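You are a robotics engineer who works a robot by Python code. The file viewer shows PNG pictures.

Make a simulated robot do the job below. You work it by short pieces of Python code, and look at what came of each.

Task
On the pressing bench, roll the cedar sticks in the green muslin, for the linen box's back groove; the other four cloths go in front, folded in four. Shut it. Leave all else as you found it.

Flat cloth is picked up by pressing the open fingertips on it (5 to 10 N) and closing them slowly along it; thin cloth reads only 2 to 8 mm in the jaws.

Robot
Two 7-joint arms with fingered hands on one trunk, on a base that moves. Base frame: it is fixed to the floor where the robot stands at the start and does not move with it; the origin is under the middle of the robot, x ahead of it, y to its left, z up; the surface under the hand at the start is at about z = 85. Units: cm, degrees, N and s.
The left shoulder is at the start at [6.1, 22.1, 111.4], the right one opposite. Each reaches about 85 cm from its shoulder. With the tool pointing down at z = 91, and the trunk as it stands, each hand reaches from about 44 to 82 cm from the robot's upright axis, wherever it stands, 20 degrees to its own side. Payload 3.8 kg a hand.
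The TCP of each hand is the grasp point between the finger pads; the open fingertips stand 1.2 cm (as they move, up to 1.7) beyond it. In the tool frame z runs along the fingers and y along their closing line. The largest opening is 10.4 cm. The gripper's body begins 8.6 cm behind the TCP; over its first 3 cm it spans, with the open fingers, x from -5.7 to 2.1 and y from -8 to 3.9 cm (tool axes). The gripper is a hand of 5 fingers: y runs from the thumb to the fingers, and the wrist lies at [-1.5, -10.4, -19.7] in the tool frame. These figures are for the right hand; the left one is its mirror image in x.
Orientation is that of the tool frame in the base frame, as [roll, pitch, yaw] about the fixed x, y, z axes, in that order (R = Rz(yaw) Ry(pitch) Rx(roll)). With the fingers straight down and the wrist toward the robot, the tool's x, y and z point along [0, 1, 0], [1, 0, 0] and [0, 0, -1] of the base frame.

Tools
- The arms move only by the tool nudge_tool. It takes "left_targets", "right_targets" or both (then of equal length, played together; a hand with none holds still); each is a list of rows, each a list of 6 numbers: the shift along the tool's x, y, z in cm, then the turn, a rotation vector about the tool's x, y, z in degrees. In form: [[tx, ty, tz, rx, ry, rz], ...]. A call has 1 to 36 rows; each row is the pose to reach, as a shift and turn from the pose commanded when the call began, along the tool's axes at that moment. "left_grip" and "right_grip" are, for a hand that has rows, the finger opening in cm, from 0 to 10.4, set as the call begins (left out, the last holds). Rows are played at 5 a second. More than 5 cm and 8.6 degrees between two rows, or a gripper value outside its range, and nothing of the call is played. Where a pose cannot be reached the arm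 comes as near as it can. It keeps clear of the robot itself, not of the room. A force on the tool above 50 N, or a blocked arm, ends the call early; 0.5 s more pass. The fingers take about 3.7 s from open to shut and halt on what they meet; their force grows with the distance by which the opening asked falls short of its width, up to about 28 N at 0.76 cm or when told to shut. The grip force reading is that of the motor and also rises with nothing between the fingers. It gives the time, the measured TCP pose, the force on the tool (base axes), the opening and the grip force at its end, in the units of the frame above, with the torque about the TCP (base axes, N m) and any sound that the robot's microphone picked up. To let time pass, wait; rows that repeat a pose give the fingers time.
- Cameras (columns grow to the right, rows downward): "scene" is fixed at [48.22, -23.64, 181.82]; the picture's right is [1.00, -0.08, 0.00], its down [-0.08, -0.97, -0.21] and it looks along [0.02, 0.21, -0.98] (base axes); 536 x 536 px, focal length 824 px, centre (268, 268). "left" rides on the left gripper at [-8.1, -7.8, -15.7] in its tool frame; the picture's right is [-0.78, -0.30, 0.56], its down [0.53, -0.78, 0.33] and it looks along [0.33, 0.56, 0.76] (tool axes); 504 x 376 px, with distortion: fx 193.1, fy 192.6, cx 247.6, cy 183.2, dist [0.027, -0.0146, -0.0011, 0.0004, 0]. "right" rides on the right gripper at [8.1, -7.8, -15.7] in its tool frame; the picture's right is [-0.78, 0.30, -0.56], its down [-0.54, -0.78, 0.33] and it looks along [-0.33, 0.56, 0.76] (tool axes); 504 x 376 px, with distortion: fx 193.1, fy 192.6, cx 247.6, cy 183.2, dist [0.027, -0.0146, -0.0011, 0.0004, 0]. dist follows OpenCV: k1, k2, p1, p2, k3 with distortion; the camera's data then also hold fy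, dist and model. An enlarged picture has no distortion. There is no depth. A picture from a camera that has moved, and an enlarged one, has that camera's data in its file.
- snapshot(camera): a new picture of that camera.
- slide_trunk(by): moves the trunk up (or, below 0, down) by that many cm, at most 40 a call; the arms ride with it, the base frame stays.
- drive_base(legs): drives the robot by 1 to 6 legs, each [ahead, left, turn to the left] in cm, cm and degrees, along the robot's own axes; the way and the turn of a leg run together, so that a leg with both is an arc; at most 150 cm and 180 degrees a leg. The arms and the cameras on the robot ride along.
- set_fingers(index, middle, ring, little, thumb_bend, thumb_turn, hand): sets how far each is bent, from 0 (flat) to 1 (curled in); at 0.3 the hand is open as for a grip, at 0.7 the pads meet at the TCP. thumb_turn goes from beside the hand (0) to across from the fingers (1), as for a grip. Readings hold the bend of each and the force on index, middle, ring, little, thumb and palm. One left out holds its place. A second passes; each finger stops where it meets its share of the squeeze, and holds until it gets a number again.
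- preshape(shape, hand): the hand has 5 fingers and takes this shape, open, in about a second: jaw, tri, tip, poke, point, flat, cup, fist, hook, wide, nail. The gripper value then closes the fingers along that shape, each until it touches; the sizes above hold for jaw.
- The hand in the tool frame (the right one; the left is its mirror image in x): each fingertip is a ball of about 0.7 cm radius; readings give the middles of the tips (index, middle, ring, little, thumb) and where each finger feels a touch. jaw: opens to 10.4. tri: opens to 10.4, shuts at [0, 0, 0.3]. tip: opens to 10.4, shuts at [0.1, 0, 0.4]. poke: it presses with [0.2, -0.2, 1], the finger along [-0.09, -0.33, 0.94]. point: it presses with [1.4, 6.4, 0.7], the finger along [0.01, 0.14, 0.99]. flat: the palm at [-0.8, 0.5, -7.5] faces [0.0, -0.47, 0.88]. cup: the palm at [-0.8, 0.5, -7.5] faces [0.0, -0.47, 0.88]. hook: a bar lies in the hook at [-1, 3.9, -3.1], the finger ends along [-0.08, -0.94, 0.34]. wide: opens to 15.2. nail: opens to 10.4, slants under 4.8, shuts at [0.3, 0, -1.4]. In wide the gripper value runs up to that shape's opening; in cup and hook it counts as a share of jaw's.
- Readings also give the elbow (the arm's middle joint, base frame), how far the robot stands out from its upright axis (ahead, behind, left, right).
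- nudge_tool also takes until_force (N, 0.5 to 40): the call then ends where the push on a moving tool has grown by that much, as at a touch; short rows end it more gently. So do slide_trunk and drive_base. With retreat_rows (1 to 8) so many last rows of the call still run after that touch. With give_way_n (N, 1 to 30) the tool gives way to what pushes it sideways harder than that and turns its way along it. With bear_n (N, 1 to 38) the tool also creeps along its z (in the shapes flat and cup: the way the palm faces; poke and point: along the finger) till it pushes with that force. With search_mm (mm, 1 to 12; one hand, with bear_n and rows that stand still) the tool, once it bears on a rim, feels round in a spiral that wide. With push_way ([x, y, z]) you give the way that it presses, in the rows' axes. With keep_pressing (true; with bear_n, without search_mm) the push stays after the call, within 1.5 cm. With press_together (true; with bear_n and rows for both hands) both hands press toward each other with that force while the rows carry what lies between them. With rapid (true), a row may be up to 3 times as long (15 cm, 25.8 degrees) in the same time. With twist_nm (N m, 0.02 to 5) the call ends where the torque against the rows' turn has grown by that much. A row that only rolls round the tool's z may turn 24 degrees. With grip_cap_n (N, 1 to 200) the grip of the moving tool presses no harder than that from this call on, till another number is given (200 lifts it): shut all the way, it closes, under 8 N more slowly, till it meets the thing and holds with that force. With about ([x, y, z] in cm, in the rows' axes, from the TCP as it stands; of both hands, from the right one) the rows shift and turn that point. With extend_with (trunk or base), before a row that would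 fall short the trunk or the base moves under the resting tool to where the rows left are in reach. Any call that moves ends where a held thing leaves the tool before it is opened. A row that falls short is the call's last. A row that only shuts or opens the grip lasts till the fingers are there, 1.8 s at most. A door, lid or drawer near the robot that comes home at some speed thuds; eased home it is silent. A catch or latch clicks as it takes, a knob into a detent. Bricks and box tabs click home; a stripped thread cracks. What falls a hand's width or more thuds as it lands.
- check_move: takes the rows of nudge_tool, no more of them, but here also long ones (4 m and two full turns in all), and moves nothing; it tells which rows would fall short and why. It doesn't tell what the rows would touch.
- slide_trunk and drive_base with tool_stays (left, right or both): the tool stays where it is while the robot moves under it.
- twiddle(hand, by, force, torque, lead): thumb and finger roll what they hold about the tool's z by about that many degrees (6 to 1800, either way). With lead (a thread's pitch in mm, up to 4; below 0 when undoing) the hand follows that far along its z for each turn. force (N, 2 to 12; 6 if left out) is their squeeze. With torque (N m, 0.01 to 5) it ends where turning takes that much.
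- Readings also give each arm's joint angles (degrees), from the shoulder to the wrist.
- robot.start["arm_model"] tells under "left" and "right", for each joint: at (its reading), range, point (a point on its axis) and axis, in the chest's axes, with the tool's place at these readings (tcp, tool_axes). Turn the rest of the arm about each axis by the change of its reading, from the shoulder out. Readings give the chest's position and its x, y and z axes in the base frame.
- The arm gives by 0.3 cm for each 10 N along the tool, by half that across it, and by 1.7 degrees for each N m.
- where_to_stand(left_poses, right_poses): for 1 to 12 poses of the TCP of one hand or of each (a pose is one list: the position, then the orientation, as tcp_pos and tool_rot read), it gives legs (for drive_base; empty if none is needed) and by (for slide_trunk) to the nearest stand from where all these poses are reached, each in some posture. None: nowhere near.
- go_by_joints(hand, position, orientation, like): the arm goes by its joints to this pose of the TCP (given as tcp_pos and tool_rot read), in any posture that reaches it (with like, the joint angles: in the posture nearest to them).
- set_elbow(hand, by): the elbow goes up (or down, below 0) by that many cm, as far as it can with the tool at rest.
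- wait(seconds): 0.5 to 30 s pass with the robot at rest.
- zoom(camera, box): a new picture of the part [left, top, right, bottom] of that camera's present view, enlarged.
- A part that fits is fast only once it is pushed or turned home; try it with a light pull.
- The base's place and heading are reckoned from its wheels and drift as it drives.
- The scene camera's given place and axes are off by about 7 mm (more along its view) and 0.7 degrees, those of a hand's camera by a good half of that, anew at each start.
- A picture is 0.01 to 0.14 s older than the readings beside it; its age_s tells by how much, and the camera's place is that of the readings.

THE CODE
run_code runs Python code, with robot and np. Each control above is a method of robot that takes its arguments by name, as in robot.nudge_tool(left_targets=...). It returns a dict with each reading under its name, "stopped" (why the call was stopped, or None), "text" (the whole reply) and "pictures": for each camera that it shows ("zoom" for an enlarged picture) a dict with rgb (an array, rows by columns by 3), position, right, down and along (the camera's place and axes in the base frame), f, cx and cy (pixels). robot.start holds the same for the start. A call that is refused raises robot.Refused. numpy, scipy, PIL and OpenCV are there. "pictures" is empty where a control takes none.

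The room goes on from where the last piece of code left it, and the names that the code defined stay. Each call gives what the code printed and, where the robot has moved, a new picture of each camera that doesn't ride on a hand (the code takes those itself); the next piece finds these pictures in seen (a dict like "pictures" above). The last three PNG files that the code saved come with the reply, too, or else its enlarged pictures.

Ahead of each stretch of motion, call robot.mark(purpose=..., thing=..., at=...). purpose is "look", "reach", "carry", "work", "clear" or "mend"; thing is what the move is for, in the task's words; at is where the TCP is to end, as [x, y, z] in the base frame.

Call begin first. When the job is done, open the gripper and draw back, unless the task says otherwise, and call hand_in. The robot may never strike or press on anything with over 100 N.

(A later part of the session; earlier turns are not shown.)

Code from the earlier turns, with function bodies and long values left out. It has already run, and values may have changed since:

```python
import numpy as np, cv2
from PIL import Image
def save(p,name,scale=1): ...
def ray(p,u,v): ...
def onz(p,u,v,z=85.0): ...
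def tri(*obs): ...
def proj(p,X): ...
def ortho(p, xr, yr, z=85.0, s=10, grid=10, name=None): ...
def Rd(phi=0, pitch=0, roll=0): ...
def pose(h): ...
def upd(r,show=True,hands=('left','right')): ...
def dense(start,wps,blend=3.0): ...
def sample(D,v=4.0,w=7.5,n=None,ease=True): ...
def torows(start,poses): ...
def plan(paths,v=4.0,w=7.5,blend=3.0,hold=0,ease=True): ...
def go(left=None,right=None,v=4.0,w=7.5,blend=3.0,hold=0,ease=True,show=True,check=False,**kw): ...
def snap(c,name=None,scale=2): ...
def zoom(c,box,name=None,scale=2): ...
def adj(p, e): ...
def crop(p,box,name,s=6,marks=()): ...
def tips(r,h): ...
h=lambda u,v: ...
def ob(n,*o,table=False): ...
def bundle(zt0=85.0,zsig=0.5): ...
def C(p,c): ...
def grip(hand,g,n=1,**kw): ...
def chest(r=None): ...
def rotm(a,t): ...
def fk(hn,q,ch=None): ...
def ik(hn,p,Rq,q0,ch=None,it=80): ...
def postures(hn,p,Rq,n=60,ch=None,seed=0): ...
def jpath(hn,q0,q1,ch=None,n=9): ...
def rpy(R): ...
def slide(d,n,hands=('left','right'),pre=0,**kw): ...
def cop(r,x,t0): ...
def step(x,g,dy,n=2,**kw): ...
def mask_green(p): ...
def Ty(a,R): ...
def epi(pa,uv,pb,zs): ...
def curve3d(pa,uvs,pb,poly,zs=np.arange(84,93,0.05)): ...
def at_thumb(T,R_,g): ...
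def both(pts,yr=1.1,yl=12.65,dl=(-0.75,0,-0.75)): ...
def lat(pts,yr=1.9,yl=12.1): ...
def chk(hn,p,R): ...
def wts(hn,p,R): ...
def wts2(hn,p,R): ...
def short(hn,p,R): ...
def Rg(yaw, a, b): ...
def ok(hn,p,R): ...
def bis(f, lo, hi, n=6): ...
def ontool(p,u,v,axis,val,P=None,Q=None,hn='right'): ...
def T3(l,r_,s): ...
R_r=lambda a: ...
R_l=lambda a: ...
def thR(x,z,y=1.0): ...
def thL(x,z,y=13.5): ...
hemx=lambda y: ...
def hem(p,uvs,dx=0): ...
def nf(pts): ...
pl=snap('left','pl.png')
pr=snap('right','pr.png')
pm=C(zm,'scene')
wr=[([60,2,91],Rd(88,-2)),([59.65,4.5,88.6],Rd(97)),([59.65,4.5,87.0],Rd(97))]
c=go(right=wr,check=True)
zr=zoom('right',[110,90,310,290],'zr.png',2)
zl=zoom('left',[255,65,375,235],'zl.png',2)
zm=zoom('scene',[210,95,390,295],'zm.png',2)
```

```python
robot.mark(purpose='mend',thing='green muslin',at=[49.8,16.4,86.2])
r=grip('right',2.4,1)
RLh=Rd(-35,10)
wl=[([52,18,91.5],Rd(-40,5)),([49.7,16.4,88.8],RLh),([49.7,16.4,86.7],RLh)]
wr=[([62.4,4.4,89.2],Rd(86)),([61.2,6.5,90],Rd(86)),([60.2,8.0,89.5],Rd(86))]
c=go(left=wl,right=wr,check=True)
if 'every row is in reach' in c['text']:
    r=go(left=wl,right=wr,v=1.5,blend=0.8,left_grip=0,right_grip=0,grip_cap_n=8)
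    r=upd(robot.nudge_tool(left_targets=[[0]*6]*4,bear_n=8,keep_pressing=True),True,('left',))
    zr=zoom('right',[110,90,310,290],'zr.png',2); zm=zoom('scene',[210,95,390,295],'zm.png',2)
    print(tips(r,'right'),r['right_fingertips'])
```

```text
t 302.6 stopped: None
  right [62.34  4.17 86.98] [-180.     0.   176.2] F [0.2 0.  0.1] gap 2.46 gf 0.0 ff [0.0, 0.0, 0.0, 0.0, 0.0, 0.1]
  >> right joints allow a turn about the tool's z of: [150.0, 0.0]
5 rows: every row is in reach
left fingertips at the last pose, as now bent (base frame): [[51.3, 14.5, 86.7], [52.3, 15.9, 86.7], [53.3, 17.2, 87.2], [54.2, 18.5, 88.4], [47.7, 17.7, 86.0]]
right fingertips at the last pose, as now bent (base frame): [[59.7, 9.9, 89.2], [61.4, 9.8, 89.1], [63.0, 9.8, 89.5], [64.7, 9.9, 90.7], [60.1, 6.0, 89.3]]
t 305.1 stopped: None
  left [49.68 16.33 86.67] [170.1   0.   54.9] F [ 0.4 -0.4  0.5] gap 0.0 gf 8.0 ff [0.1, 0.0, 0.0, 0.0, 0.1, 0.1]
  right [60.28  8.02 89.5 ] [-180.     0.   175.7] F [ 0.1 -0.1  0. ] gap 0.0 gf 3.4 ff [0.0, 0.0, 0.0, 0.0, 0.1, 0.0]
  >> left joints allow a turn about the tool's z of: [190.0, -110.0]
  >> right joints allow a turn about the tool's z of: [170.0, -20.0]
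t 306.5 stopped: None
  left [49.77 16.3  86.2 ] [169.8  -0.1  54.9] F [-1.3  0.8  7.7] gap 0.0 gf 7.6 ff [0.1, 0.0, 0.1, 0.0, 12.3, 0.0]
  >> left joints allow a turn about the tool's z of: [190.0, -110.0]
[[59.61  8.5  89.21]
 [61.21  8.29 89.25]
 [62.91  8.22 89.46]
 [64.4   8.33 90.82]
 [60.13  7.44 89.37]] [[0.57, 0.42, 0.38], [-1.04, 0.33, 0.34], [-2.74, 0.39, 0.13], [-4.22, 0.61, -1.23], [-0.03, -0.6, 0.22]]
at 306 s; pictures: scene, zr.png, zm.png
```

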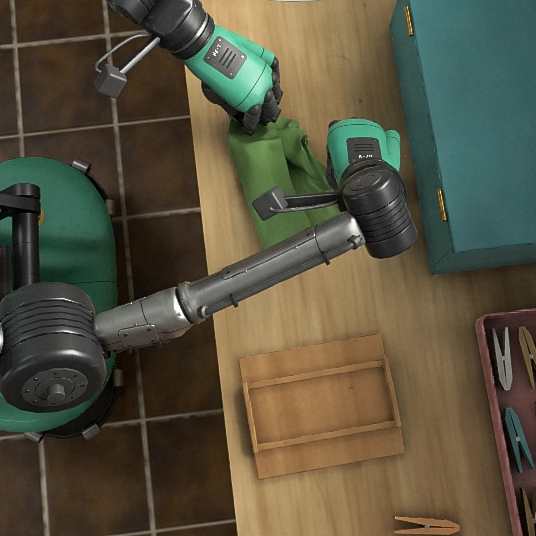

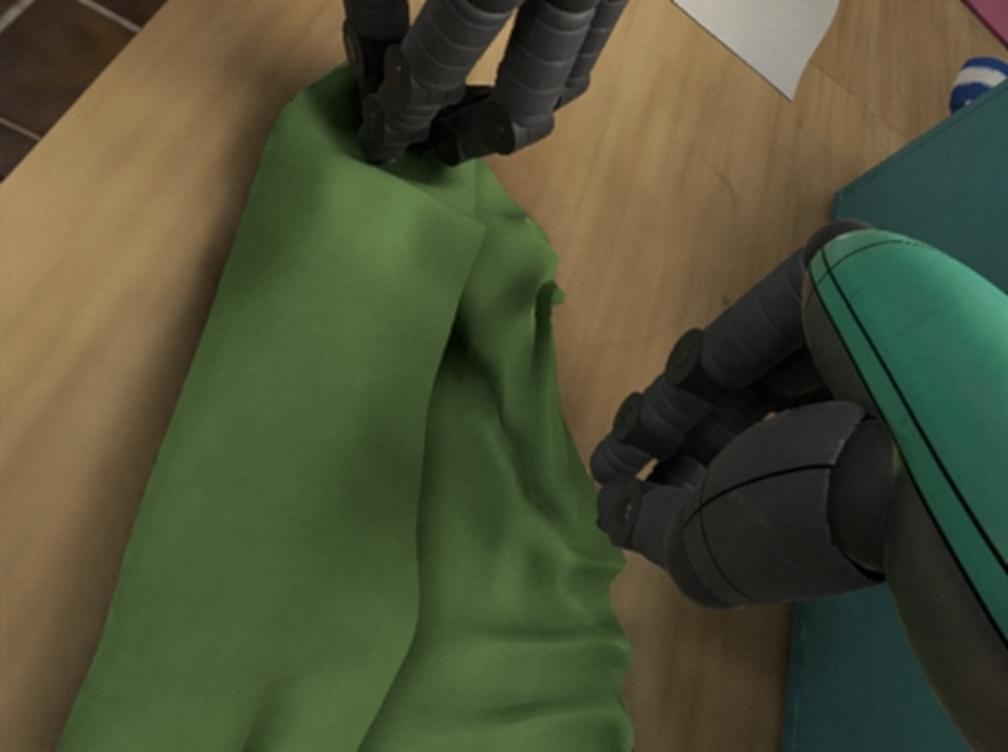

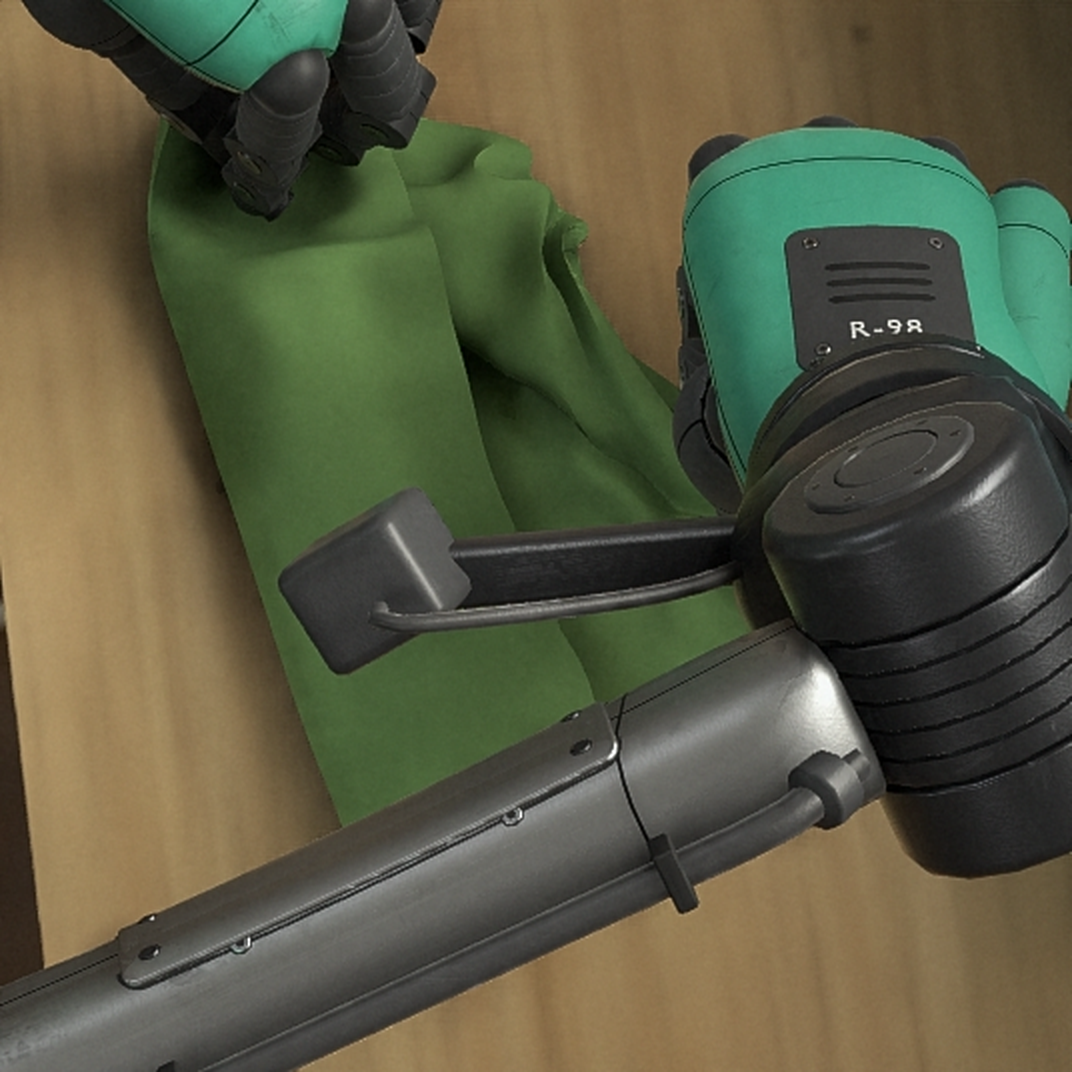

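```python
pR=C(zr,'right'); pm=C(zm,'scene')
print('ear',T3(None,(562,297),(582,230)),'top',T3(None,(556,268),(548,190)),'notch',T3(None,(562,412),(645,365)))
zr=zoom('right',[205,135,260,205],'zr.png',2); zm=zoom('scene',[280,115,335,185],'zm.png',2); zl=zoom('left',[190,110,290,200],'zl.png',2)
```

```text
ear (array([57.27, 13.47, 87.57]), [0.11, 0.11]) top (array([56.69, 14.46, 87.47]), [0.0, 0.0]) notch (array([58.5 , 10.16, 87.37]), [0.01, 0.01])
at 306 s; pictures: zr.png, zm.png, zl.png
```

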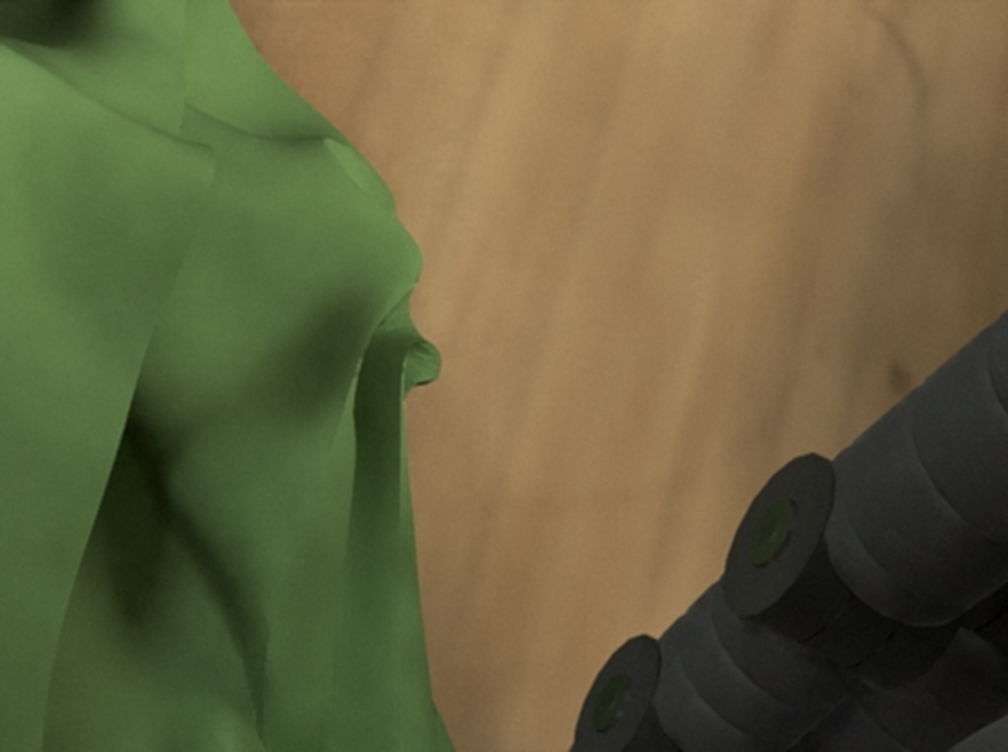

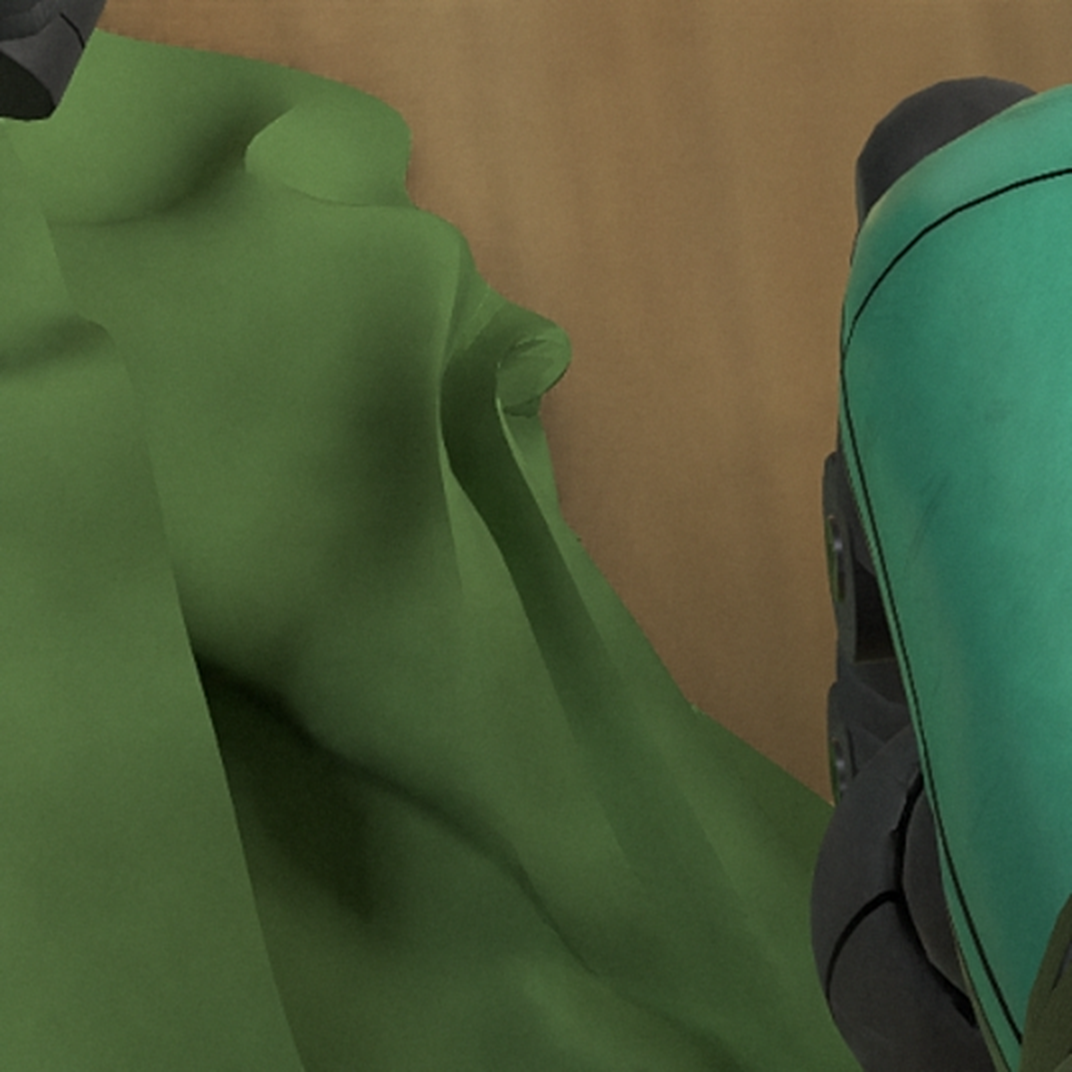

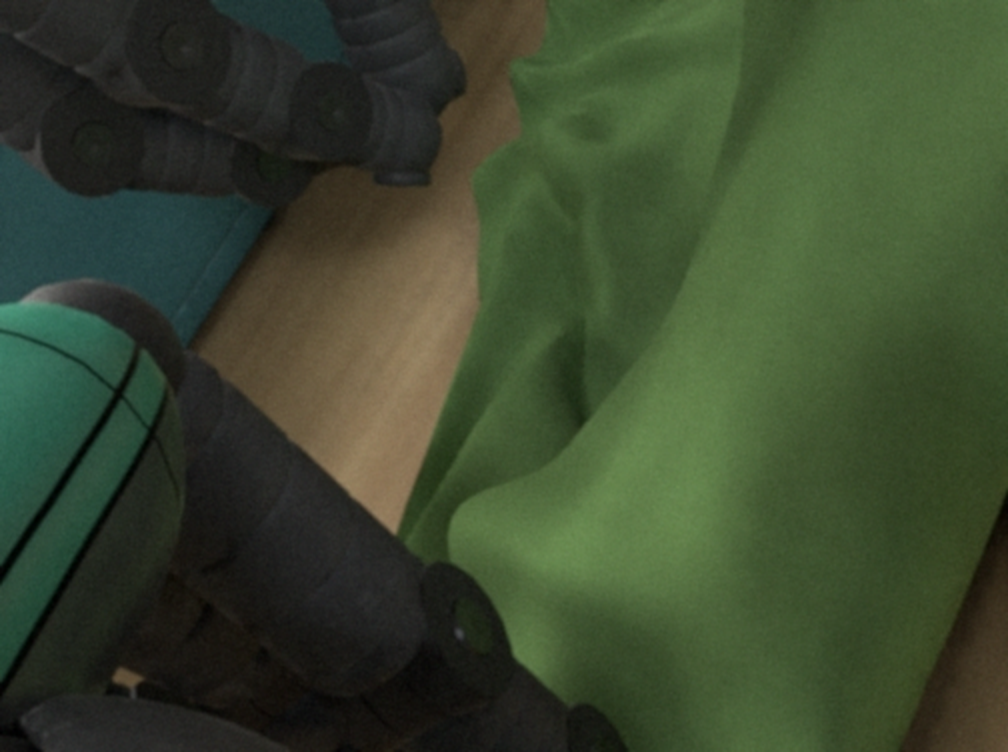

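```python
RS=Ty(12,Rd(86))
r=go(right=[([58.6,10.6,89.2],RS),([58.2,11.2,87.1],RS)],v=1.0,blend=0.5)
r=slide([0,0,0],3,hands=('right',),bear_n=5)
zr=zoom('right',[160,110,310,260],'zr.png',2)
r=slide([3.4,0.8,0],12,hands=('right',),bear_n=5)
print(r['left_contact_force'],r['left_tcp_pos'])
zr2=zoom('right',[130,110,300,270],'zr2.png',2); zm=zoom('scene',[220,95,370,245],'zm.png',2)
```

```text
t 308.2 stopped: None
  right [58.21 11.17 87.07] [179.2  11.6 175.9] F [ 0.  -0.1  0.3] gap 0.0 gf 7.3 ff [0.0, 0.1, 0.0, 0.0, 0.1, 0.0]
  >> right joints allow a turn about the tool's z of: [130.0, -50.0]
t 309.3 stopped: None
  right [58.26 11.15 86.6 ] [179.2  11.6 175.9] F [0.1 0.1 2.8] gap 0.0 gf 8.1 ff [0.0, 0.0, 0.1, 0.0, 0.0, 0.1]
  >> right joints allow a turn about the tool's z of: [130.0, -50.0]
   torque right [-0.01, -0.01, 0.0] None
t 312.1 stopped: None
  right [61.66 11.98 86.56] [179.1  11.5 176. ] F [-1.5 -0.1  3.7] gap 0.0 gf 8.1 ff [0.1, 0.0, 0.0, 0.1, 0.0, 0.1]
  >> right joints allow a turn about the tool's z of: [130.0, -20.0]
   torque right [-0.01, 0.03, 0.01] None
[-0.8, 0.5, 7.0] [49.8, 16.3, 86.18]
at 312 s; pictures: scene, zr.png, zr2.png, zm.png
```

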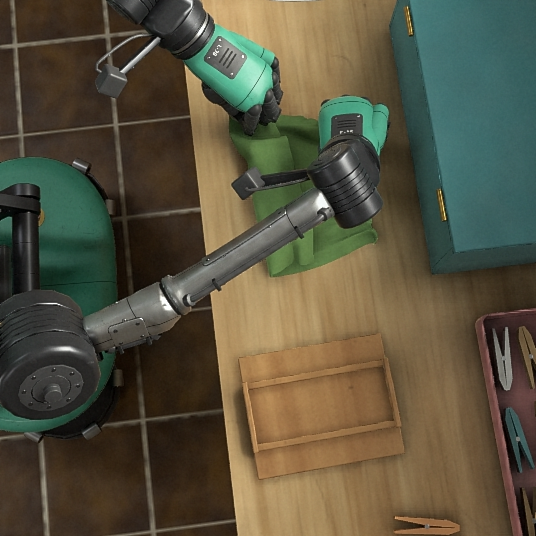

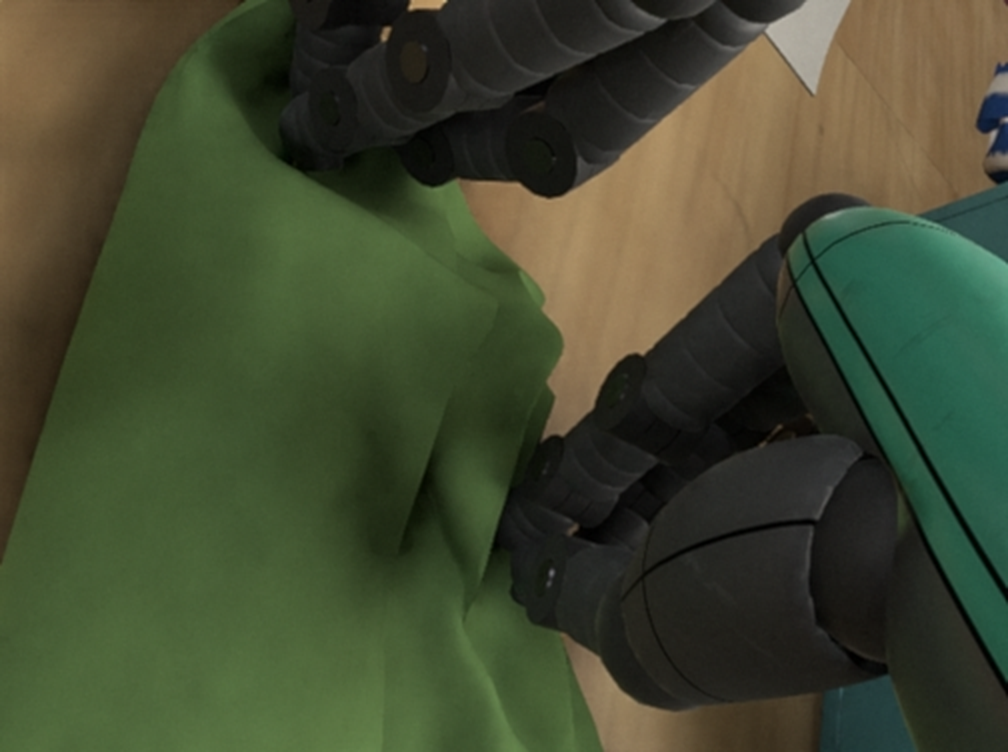

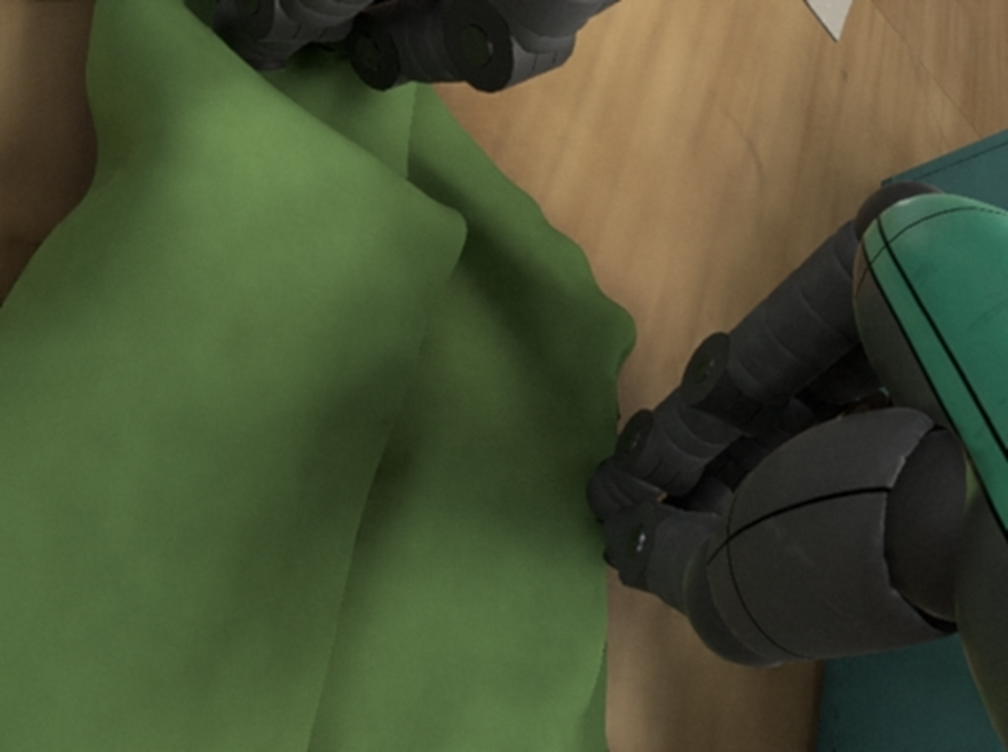

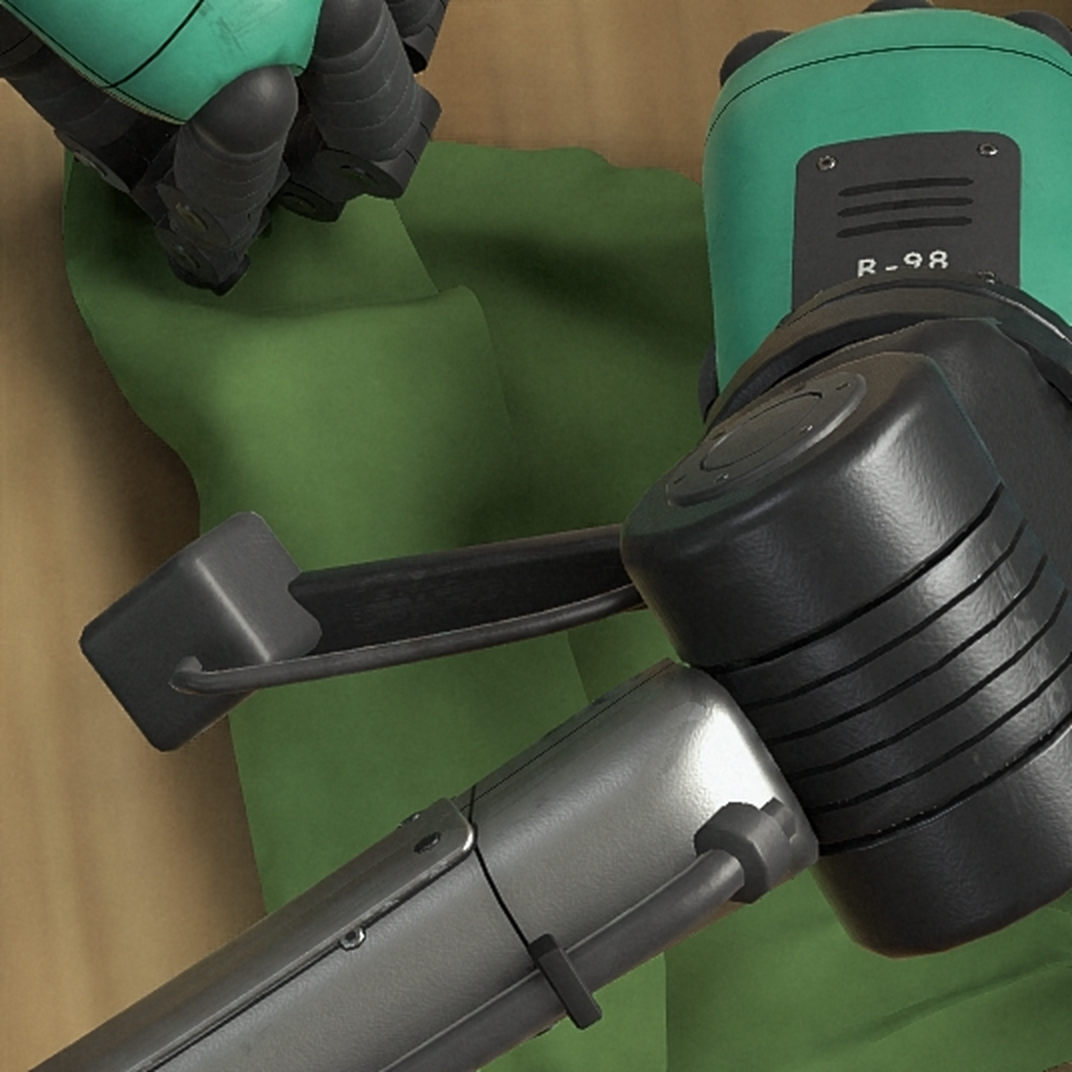

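```python
r=slide([1.0,0.3,0],4,hands=('right',),bear_n=5)
print(r['left_contact_force'])
r=go(right=[([62.8,12.0,89],RS),([62.5,3,91],Rd(82,4))],v=2,blend=1)
zr=zoom('right',[110,70,300,260],'zr.png',2); zm=zoom('scene',[220,95,400,295],'zm.png',2); zl=zoom('left',[150,60,340,230],'zl.png',2)
```

```text
t 313.4 stopped: None
  right [62.66 12.23 86.58] [179.1  11.8 176. ] F [-1.7  0.   2.2] gap 0.0 gf 7.9 ff [0.1, 0.1, 0.0, 0.0, 0.0, 0.0]
  >> right joints allow a turn about the tool's z of: [140.0, -20.0]
   torque right [0.02, 0.03, 0.03] None
[-1.1, 0.5, 8.2]
t 315.3 stopped: None
  right [62.62  3.   90.87] [176.    0.2 172.2] F [0.1 0.  0.3] gap 0.0 gf 3.3 ff [0.0, 0.0, 0.1, 0.0, 0.0, 0.0]
  >> right joints allow a turn about the tool's z of: [170.0, -10.0]
at 315 s; pictures: scene, zr.png, zm.png, zl.png
```

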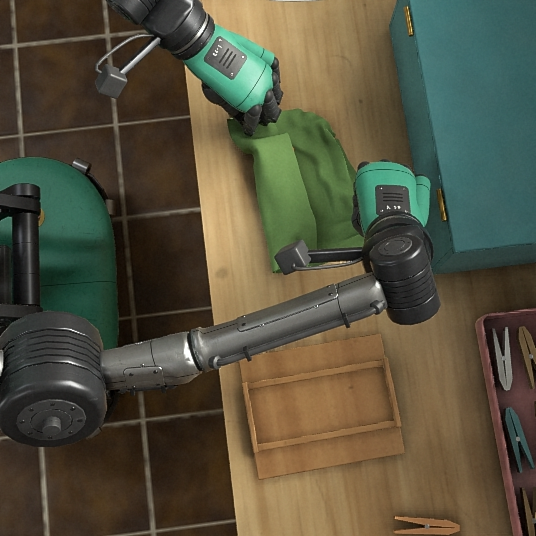

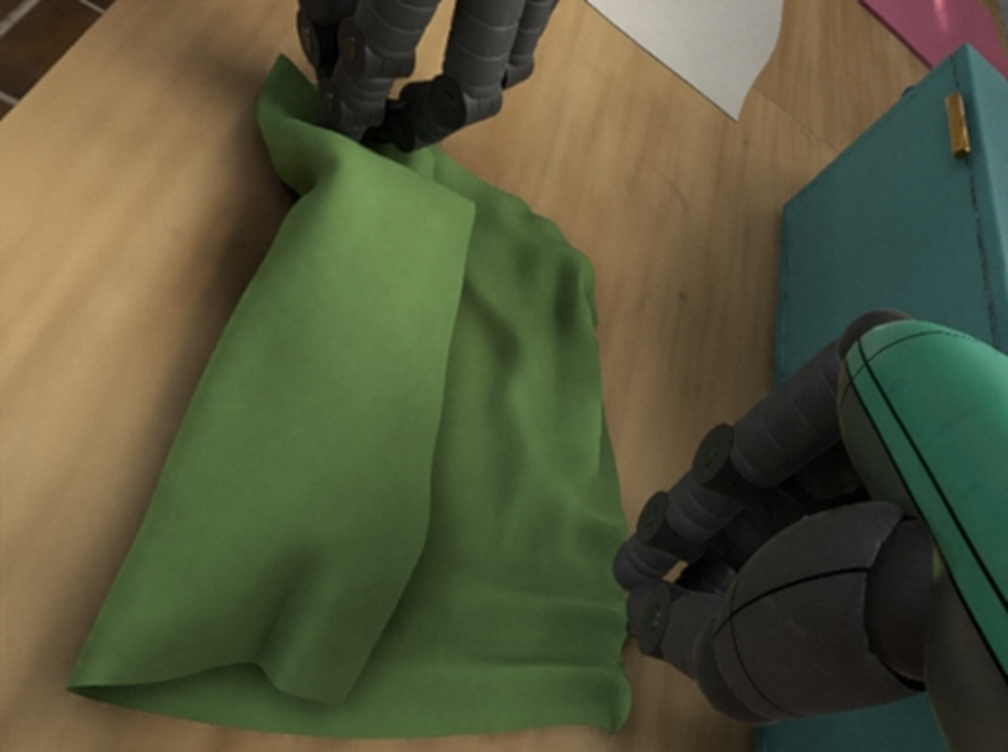

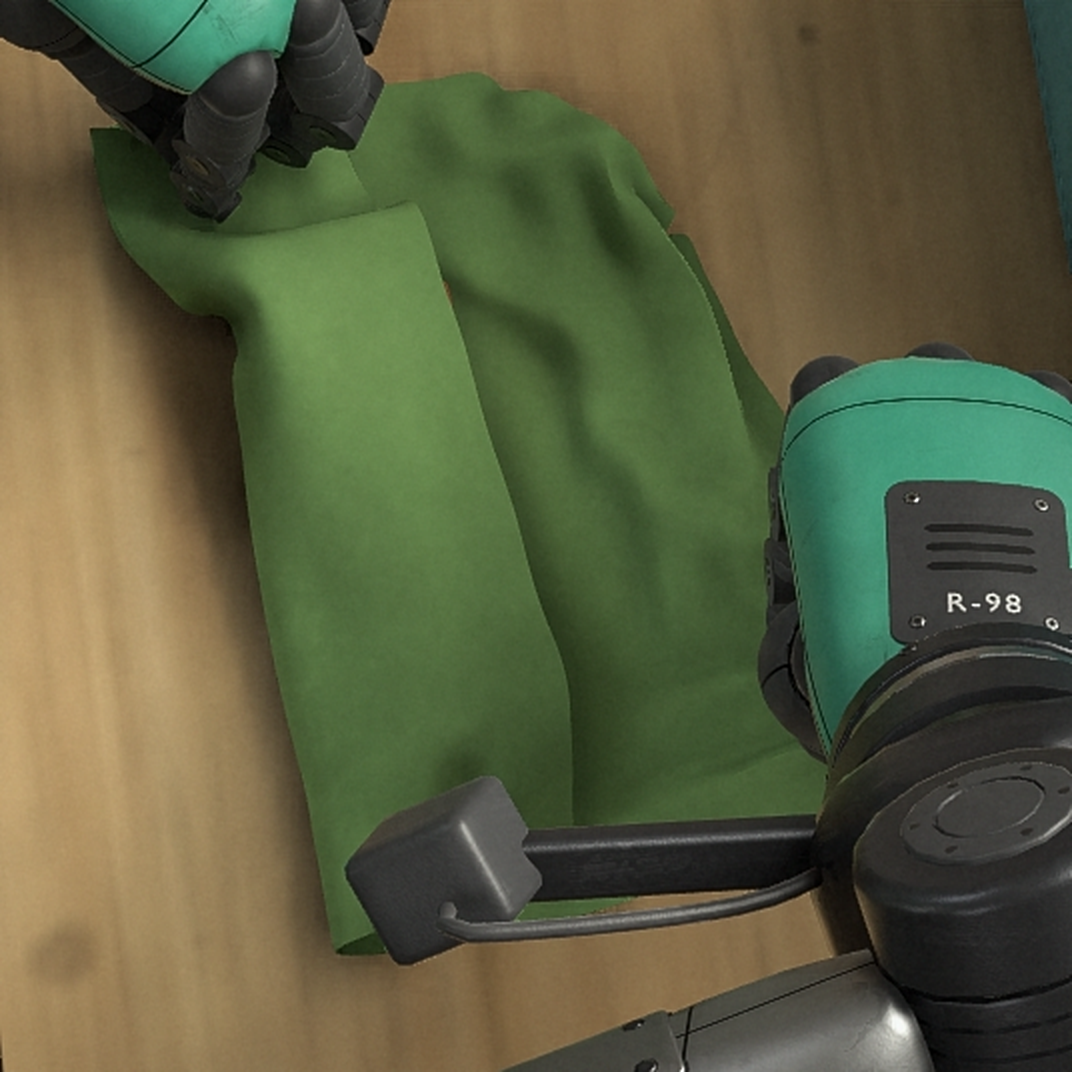

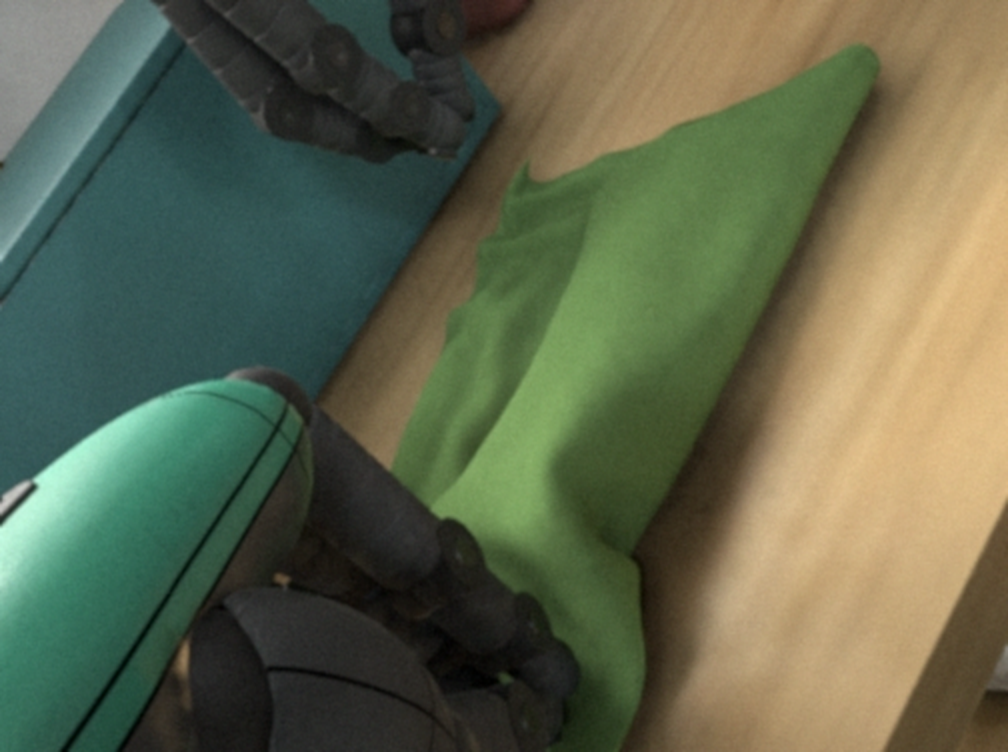

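```python
robot.mark(purpose='reach',thing='green muslin',at=[60.2,11.3,86.2])
wl=[([49.8,16.6,89.5],RLh),([55,17,92],Rd(-55,5)),([59,15.5,91],Rd(-68))]
wr=[([62.6,2.5,90.8],Rd(84,2)),([62.8,1.2,90],Rd(86))]
r=go(left=wl,right=wr,v=2,blend=1.2,left_grip=3.4,right_grip=3.4)
zr=zoom('right',[110,70,300,260],'zr.png',2); zl=zoom('left',[230,90,420,280],'zl.png',2)
pL=C(zl,'left'); pR=C(zr,'right')
o1=ortho(pL,(46,68),(-5,20),z=85.0,s=20,grid=2); o2=ortho(pR,(46,68),(-5,20),z=85.6,s=20,grid=2)
Image.fromarray(np.hstack([o1,o2])).save('o.png')
```

```text
t 317.4 stopped: None
  left [59.09 15.44 90.5 ] [179.9   0.2  22. ] F [-0.3 -0.4  0.5] gap 3.36 gf 0.1 ff [0.0, 0.0, 0.0, 0.1, 0.0, 0.1]
  right [62.87  1.26 89.94] [179.9  -0.2 175.8] F [0.1 0.1 0.3] gap 3.33 gf 0.0 ff [0.0, 0.0, 0.0, 0.1, 0.0, 0.0]
  >> left joints allow a turn about the tool's z of: [40.0, -160.0]
  >> right joints allow a turn about the tool's z of: [170.0, 0.0]
at 317 s; pictures: scene, zr.png, zl.png, o.png
```

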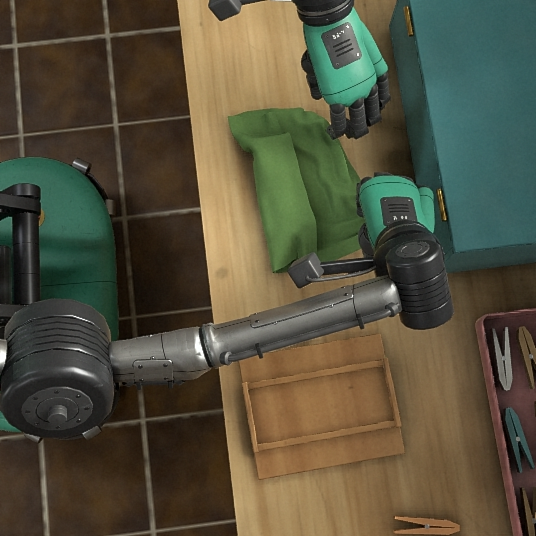

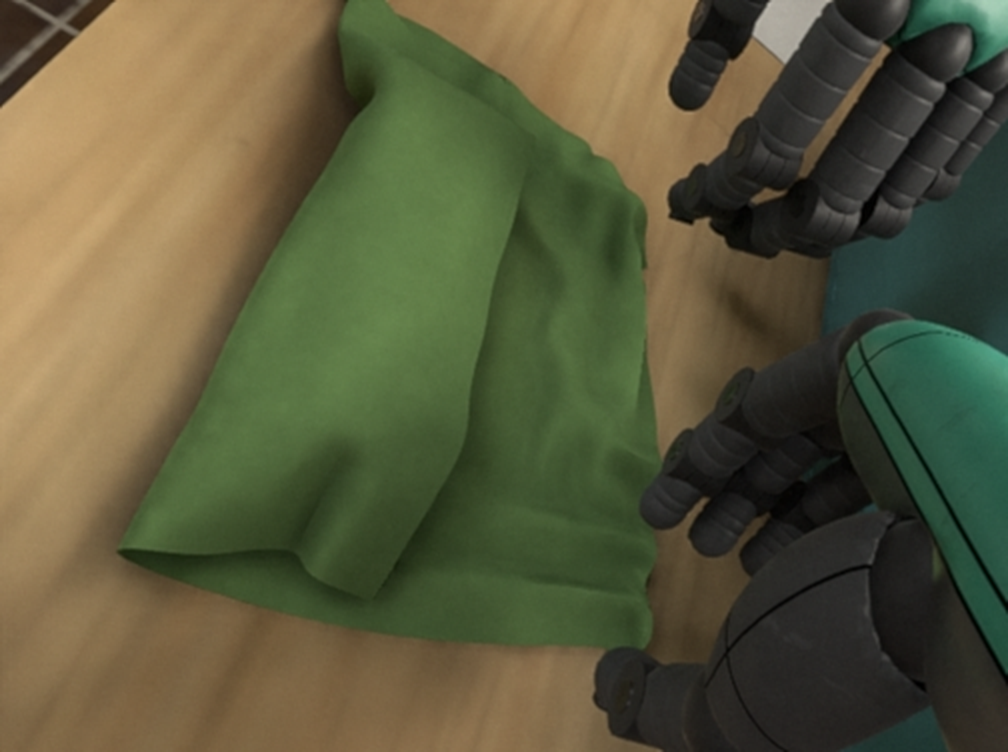

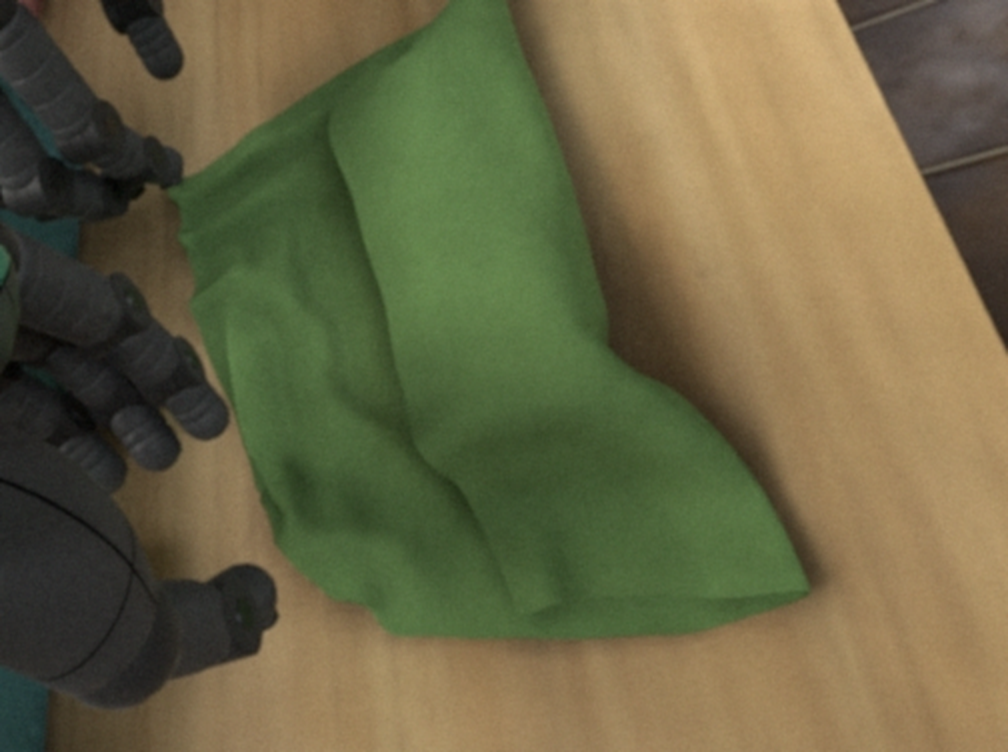

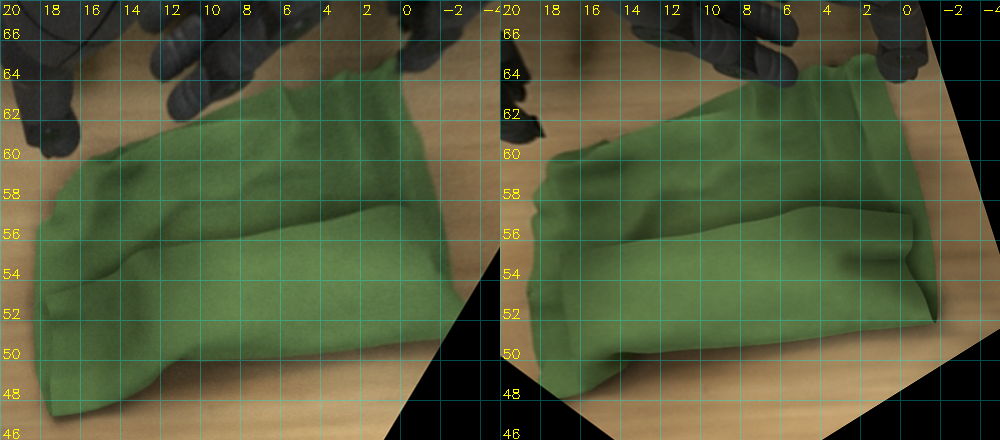

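```python
robot.mark(purpose='reach',thing='green muslin',at=[63.2,3.4,86.6])
wr=[([63.2,3.2,88.3],Rd(84)),([63.2,3.4,87.0],Rd(84))]
c=go(right=wr,check=True)
if 'every row is in reach' in c['text']:
    r=go(right=wr,v=1.2,blend=0.6)
    r=slide([0,0,0],4,hands=('right',),bear_n=6.5)
    print(tips(r,'right'))
    zr=zoom('right',[160,130,310,280],'zr.png',2); zl=zoom('left',[230,90,420,280],'zl.png',2)
```

```text
1 rows: every row is in reach
right fingertips at the last pose, as now bent (base frame): [[62.8, 5.8, 86.6], [64.5, 5.6, 86.7], [66.2, 5.5, 87.0], [67.6, 5.5, 88.2], [62.9, 0.9, 86.7]]
t 318.8 stopped: None
  right [63.16  3.36 87.02] [179.9  -0.3 174.3] F [0.1 0.1 0.3] gap 3.33 gf 0.0 ff [0.1, 0.1, 0.1, 0.1, 0.1, 0.1]
  >> right joints allow a turn about the tool's z of: [160.0, 0.0]
t 320.1 stopped: None
  right [63.21  3.45 86.46] [-179.9    0.1  174.3] F [ 0.  -0.2  7.1] gap 3.44 gf 0.0 ff [1.3, 0.0, 0.1, 0.1, 0.1, 0.0]
  >> right joints allow a turn about the tool's z of: [150.0, 0.0]
   torque right [0.05, 0.02, -0.02] [[1.01, 2.45, 1.16], None, None, None, None]
[[62.85  5.79 86.04]
 [64.53  5.73 86.12]
 [66.27  5.59 86.43]
 [67.64  5.63 87.67]
 [62.92  0.95 86.22]]
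at 320 s; pictures: scene, zr.png, zl.png
```

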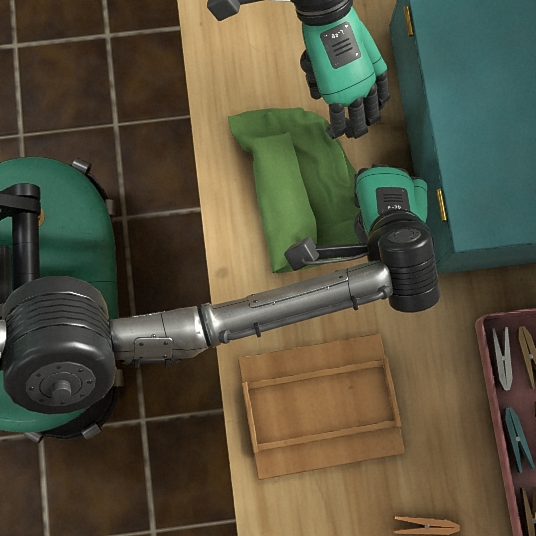

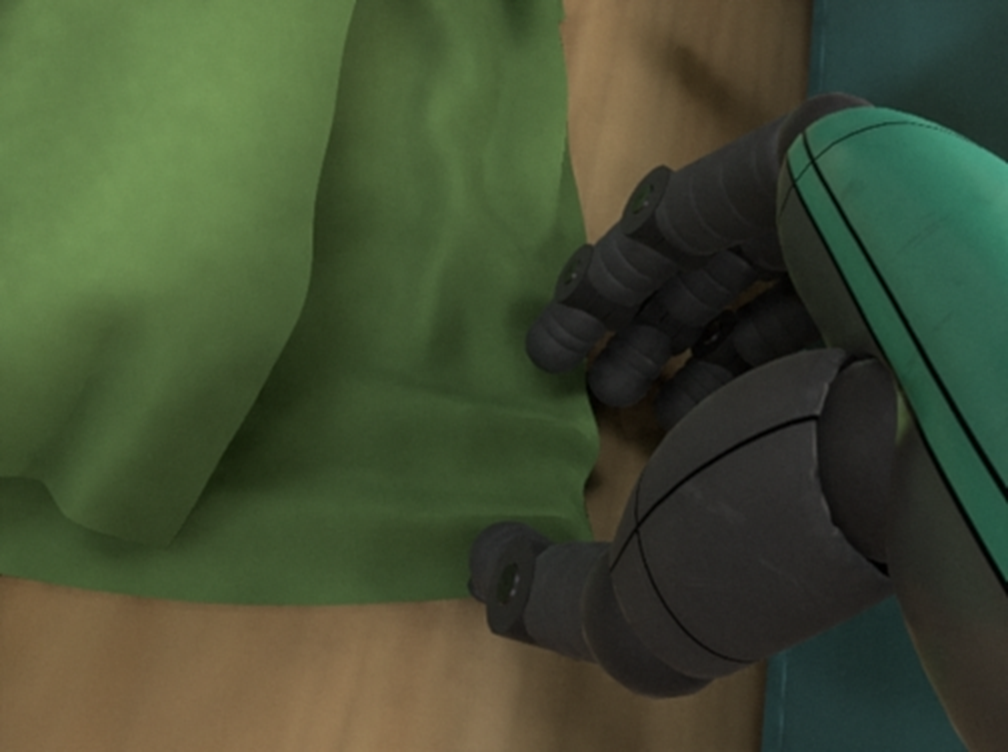

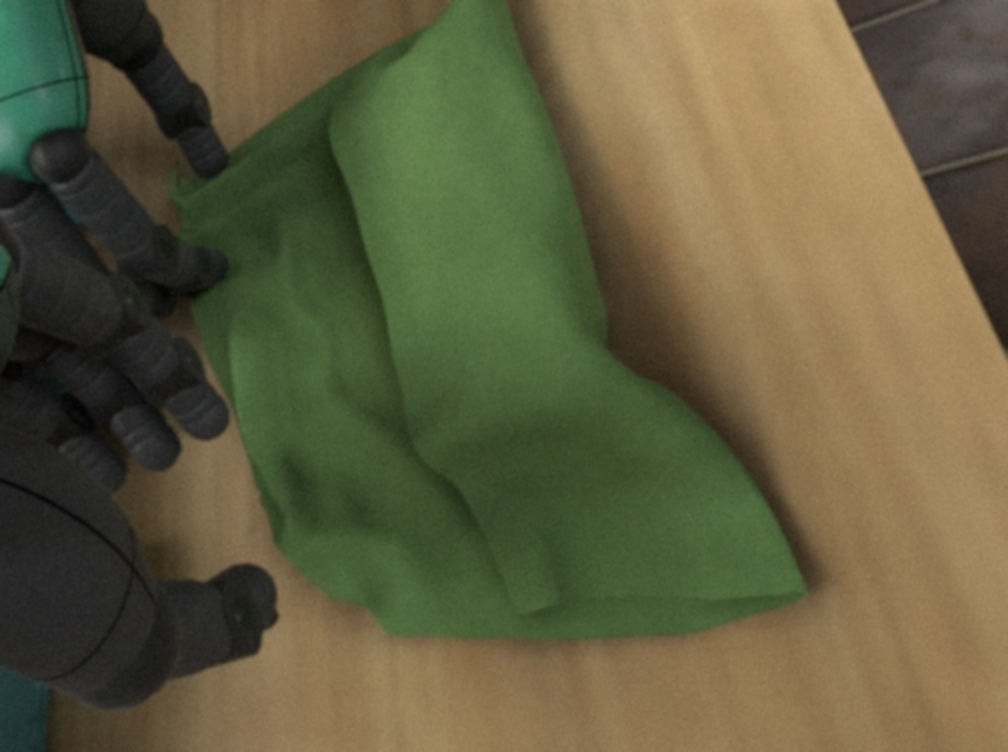

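```python
r=upd(robot.nudge_tool(right_targets=[[0,0.3*min(i+1,7)/7,0,0,0,0] for i in range(10)],right_grip=0,grip_cap_n=7,bear_n=6.5),True,('right',))
r=grip('right',0,1,grip_cap_n=13)
robot.mark(purpose='reach',thing='green muslin',at=[60.9,12.2,86.0])
wr=[([63.0,3.2,87.3],Ty(5,Rd(84,12))),([62.7,2.6,87.5],Ty(6,Rd(84,24)))]
wl=[([60.2,13.6,89],Rd(-63)),([60.8,11.9,87.6],Rd(-61))]
c=go(left=wl,right=wr,check=True)
if 'every row is in reach' in c['text']:
    r=go(left=wl,right=wr,v=0.8,w=4,blend=0.6)
zr=zoom('right',[130,80,310,260],'zr.png',2); zl=zoom('left',[200,120,380,300],'zl.png',2)
print(tips(r,'left'))
```

```text
t 324.1 stopped: None
  right [63.22  3.67 86.52] [-179.7    0.1  174.3] F [-1.2 -0.9  5.9] gap 0.0 gf 7.3 ff [0.1, 0.1, 0.0, 0.0, 0.5, 0.1]
  >> right joints allow a turn about the tool's z of: [150.0, 0.0]
t 324.9 stopped: None
  right [63.24  3.68 86.5 ] [-179.7    0.1  174.3] F [-0.3 -1.1  5.7] gap 0.0 gf 12.6 ff [0.0, 0.0, 0.0, 0.0, 0.3, 0.0]
  >> right joints allow a turn about the tool's z of: [150.0, 0.0]
5 rows: every row is in reach
left fingertips at the last pose, as now bent (base frame): [[61.4, 9.5, 87.2], [62.9, 10.3, 87.3], [64.5, 11.1, 87.6], [65.9, 11.6, 88.8], [59.6, 14.1, 87.3]]
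right fingertips at the last pose, as now bent (base frame): [[61.8, 3.0, 86.8], [63.8, 2.9, 87.1], [65.4, 2.3, 87.5], [66.7, 1.8, 88.8], [62.7, 2.0, 86.5]]
t 326.9 stopped: None
  left [60.86 11.95 87.56] [-179.9   -0.1   28.9] F [-0.3 -0.2  0.3] gap 3.36 gf 0.1 ff [0.0, 0.1, 0.0, 0.0, 0.0, 0.1]
  right [62.67  2.57 87.21] [155.2   5.9 173.5] F [-0.2  0.3  0. ] gap 0.0 gf 13.2 ff [0.0, 0.0, 0.0, 0.0, 0.0, 0.1]
  >> left joints allow a turn about the tool's z of: [30.0, -130.0]
  >> right joints allow a turn about the tool's z of: [200.0, -10.0]
[[61.48  9.52 87.12]
 [63.01 10.37 87.27]
 [64.54 11.08 87.5 ]
 [65.95 11.6  88.79]
 [59.64 14.13 87.24]]
at 327 s; pictures: scene, zr.png, zl.png
```

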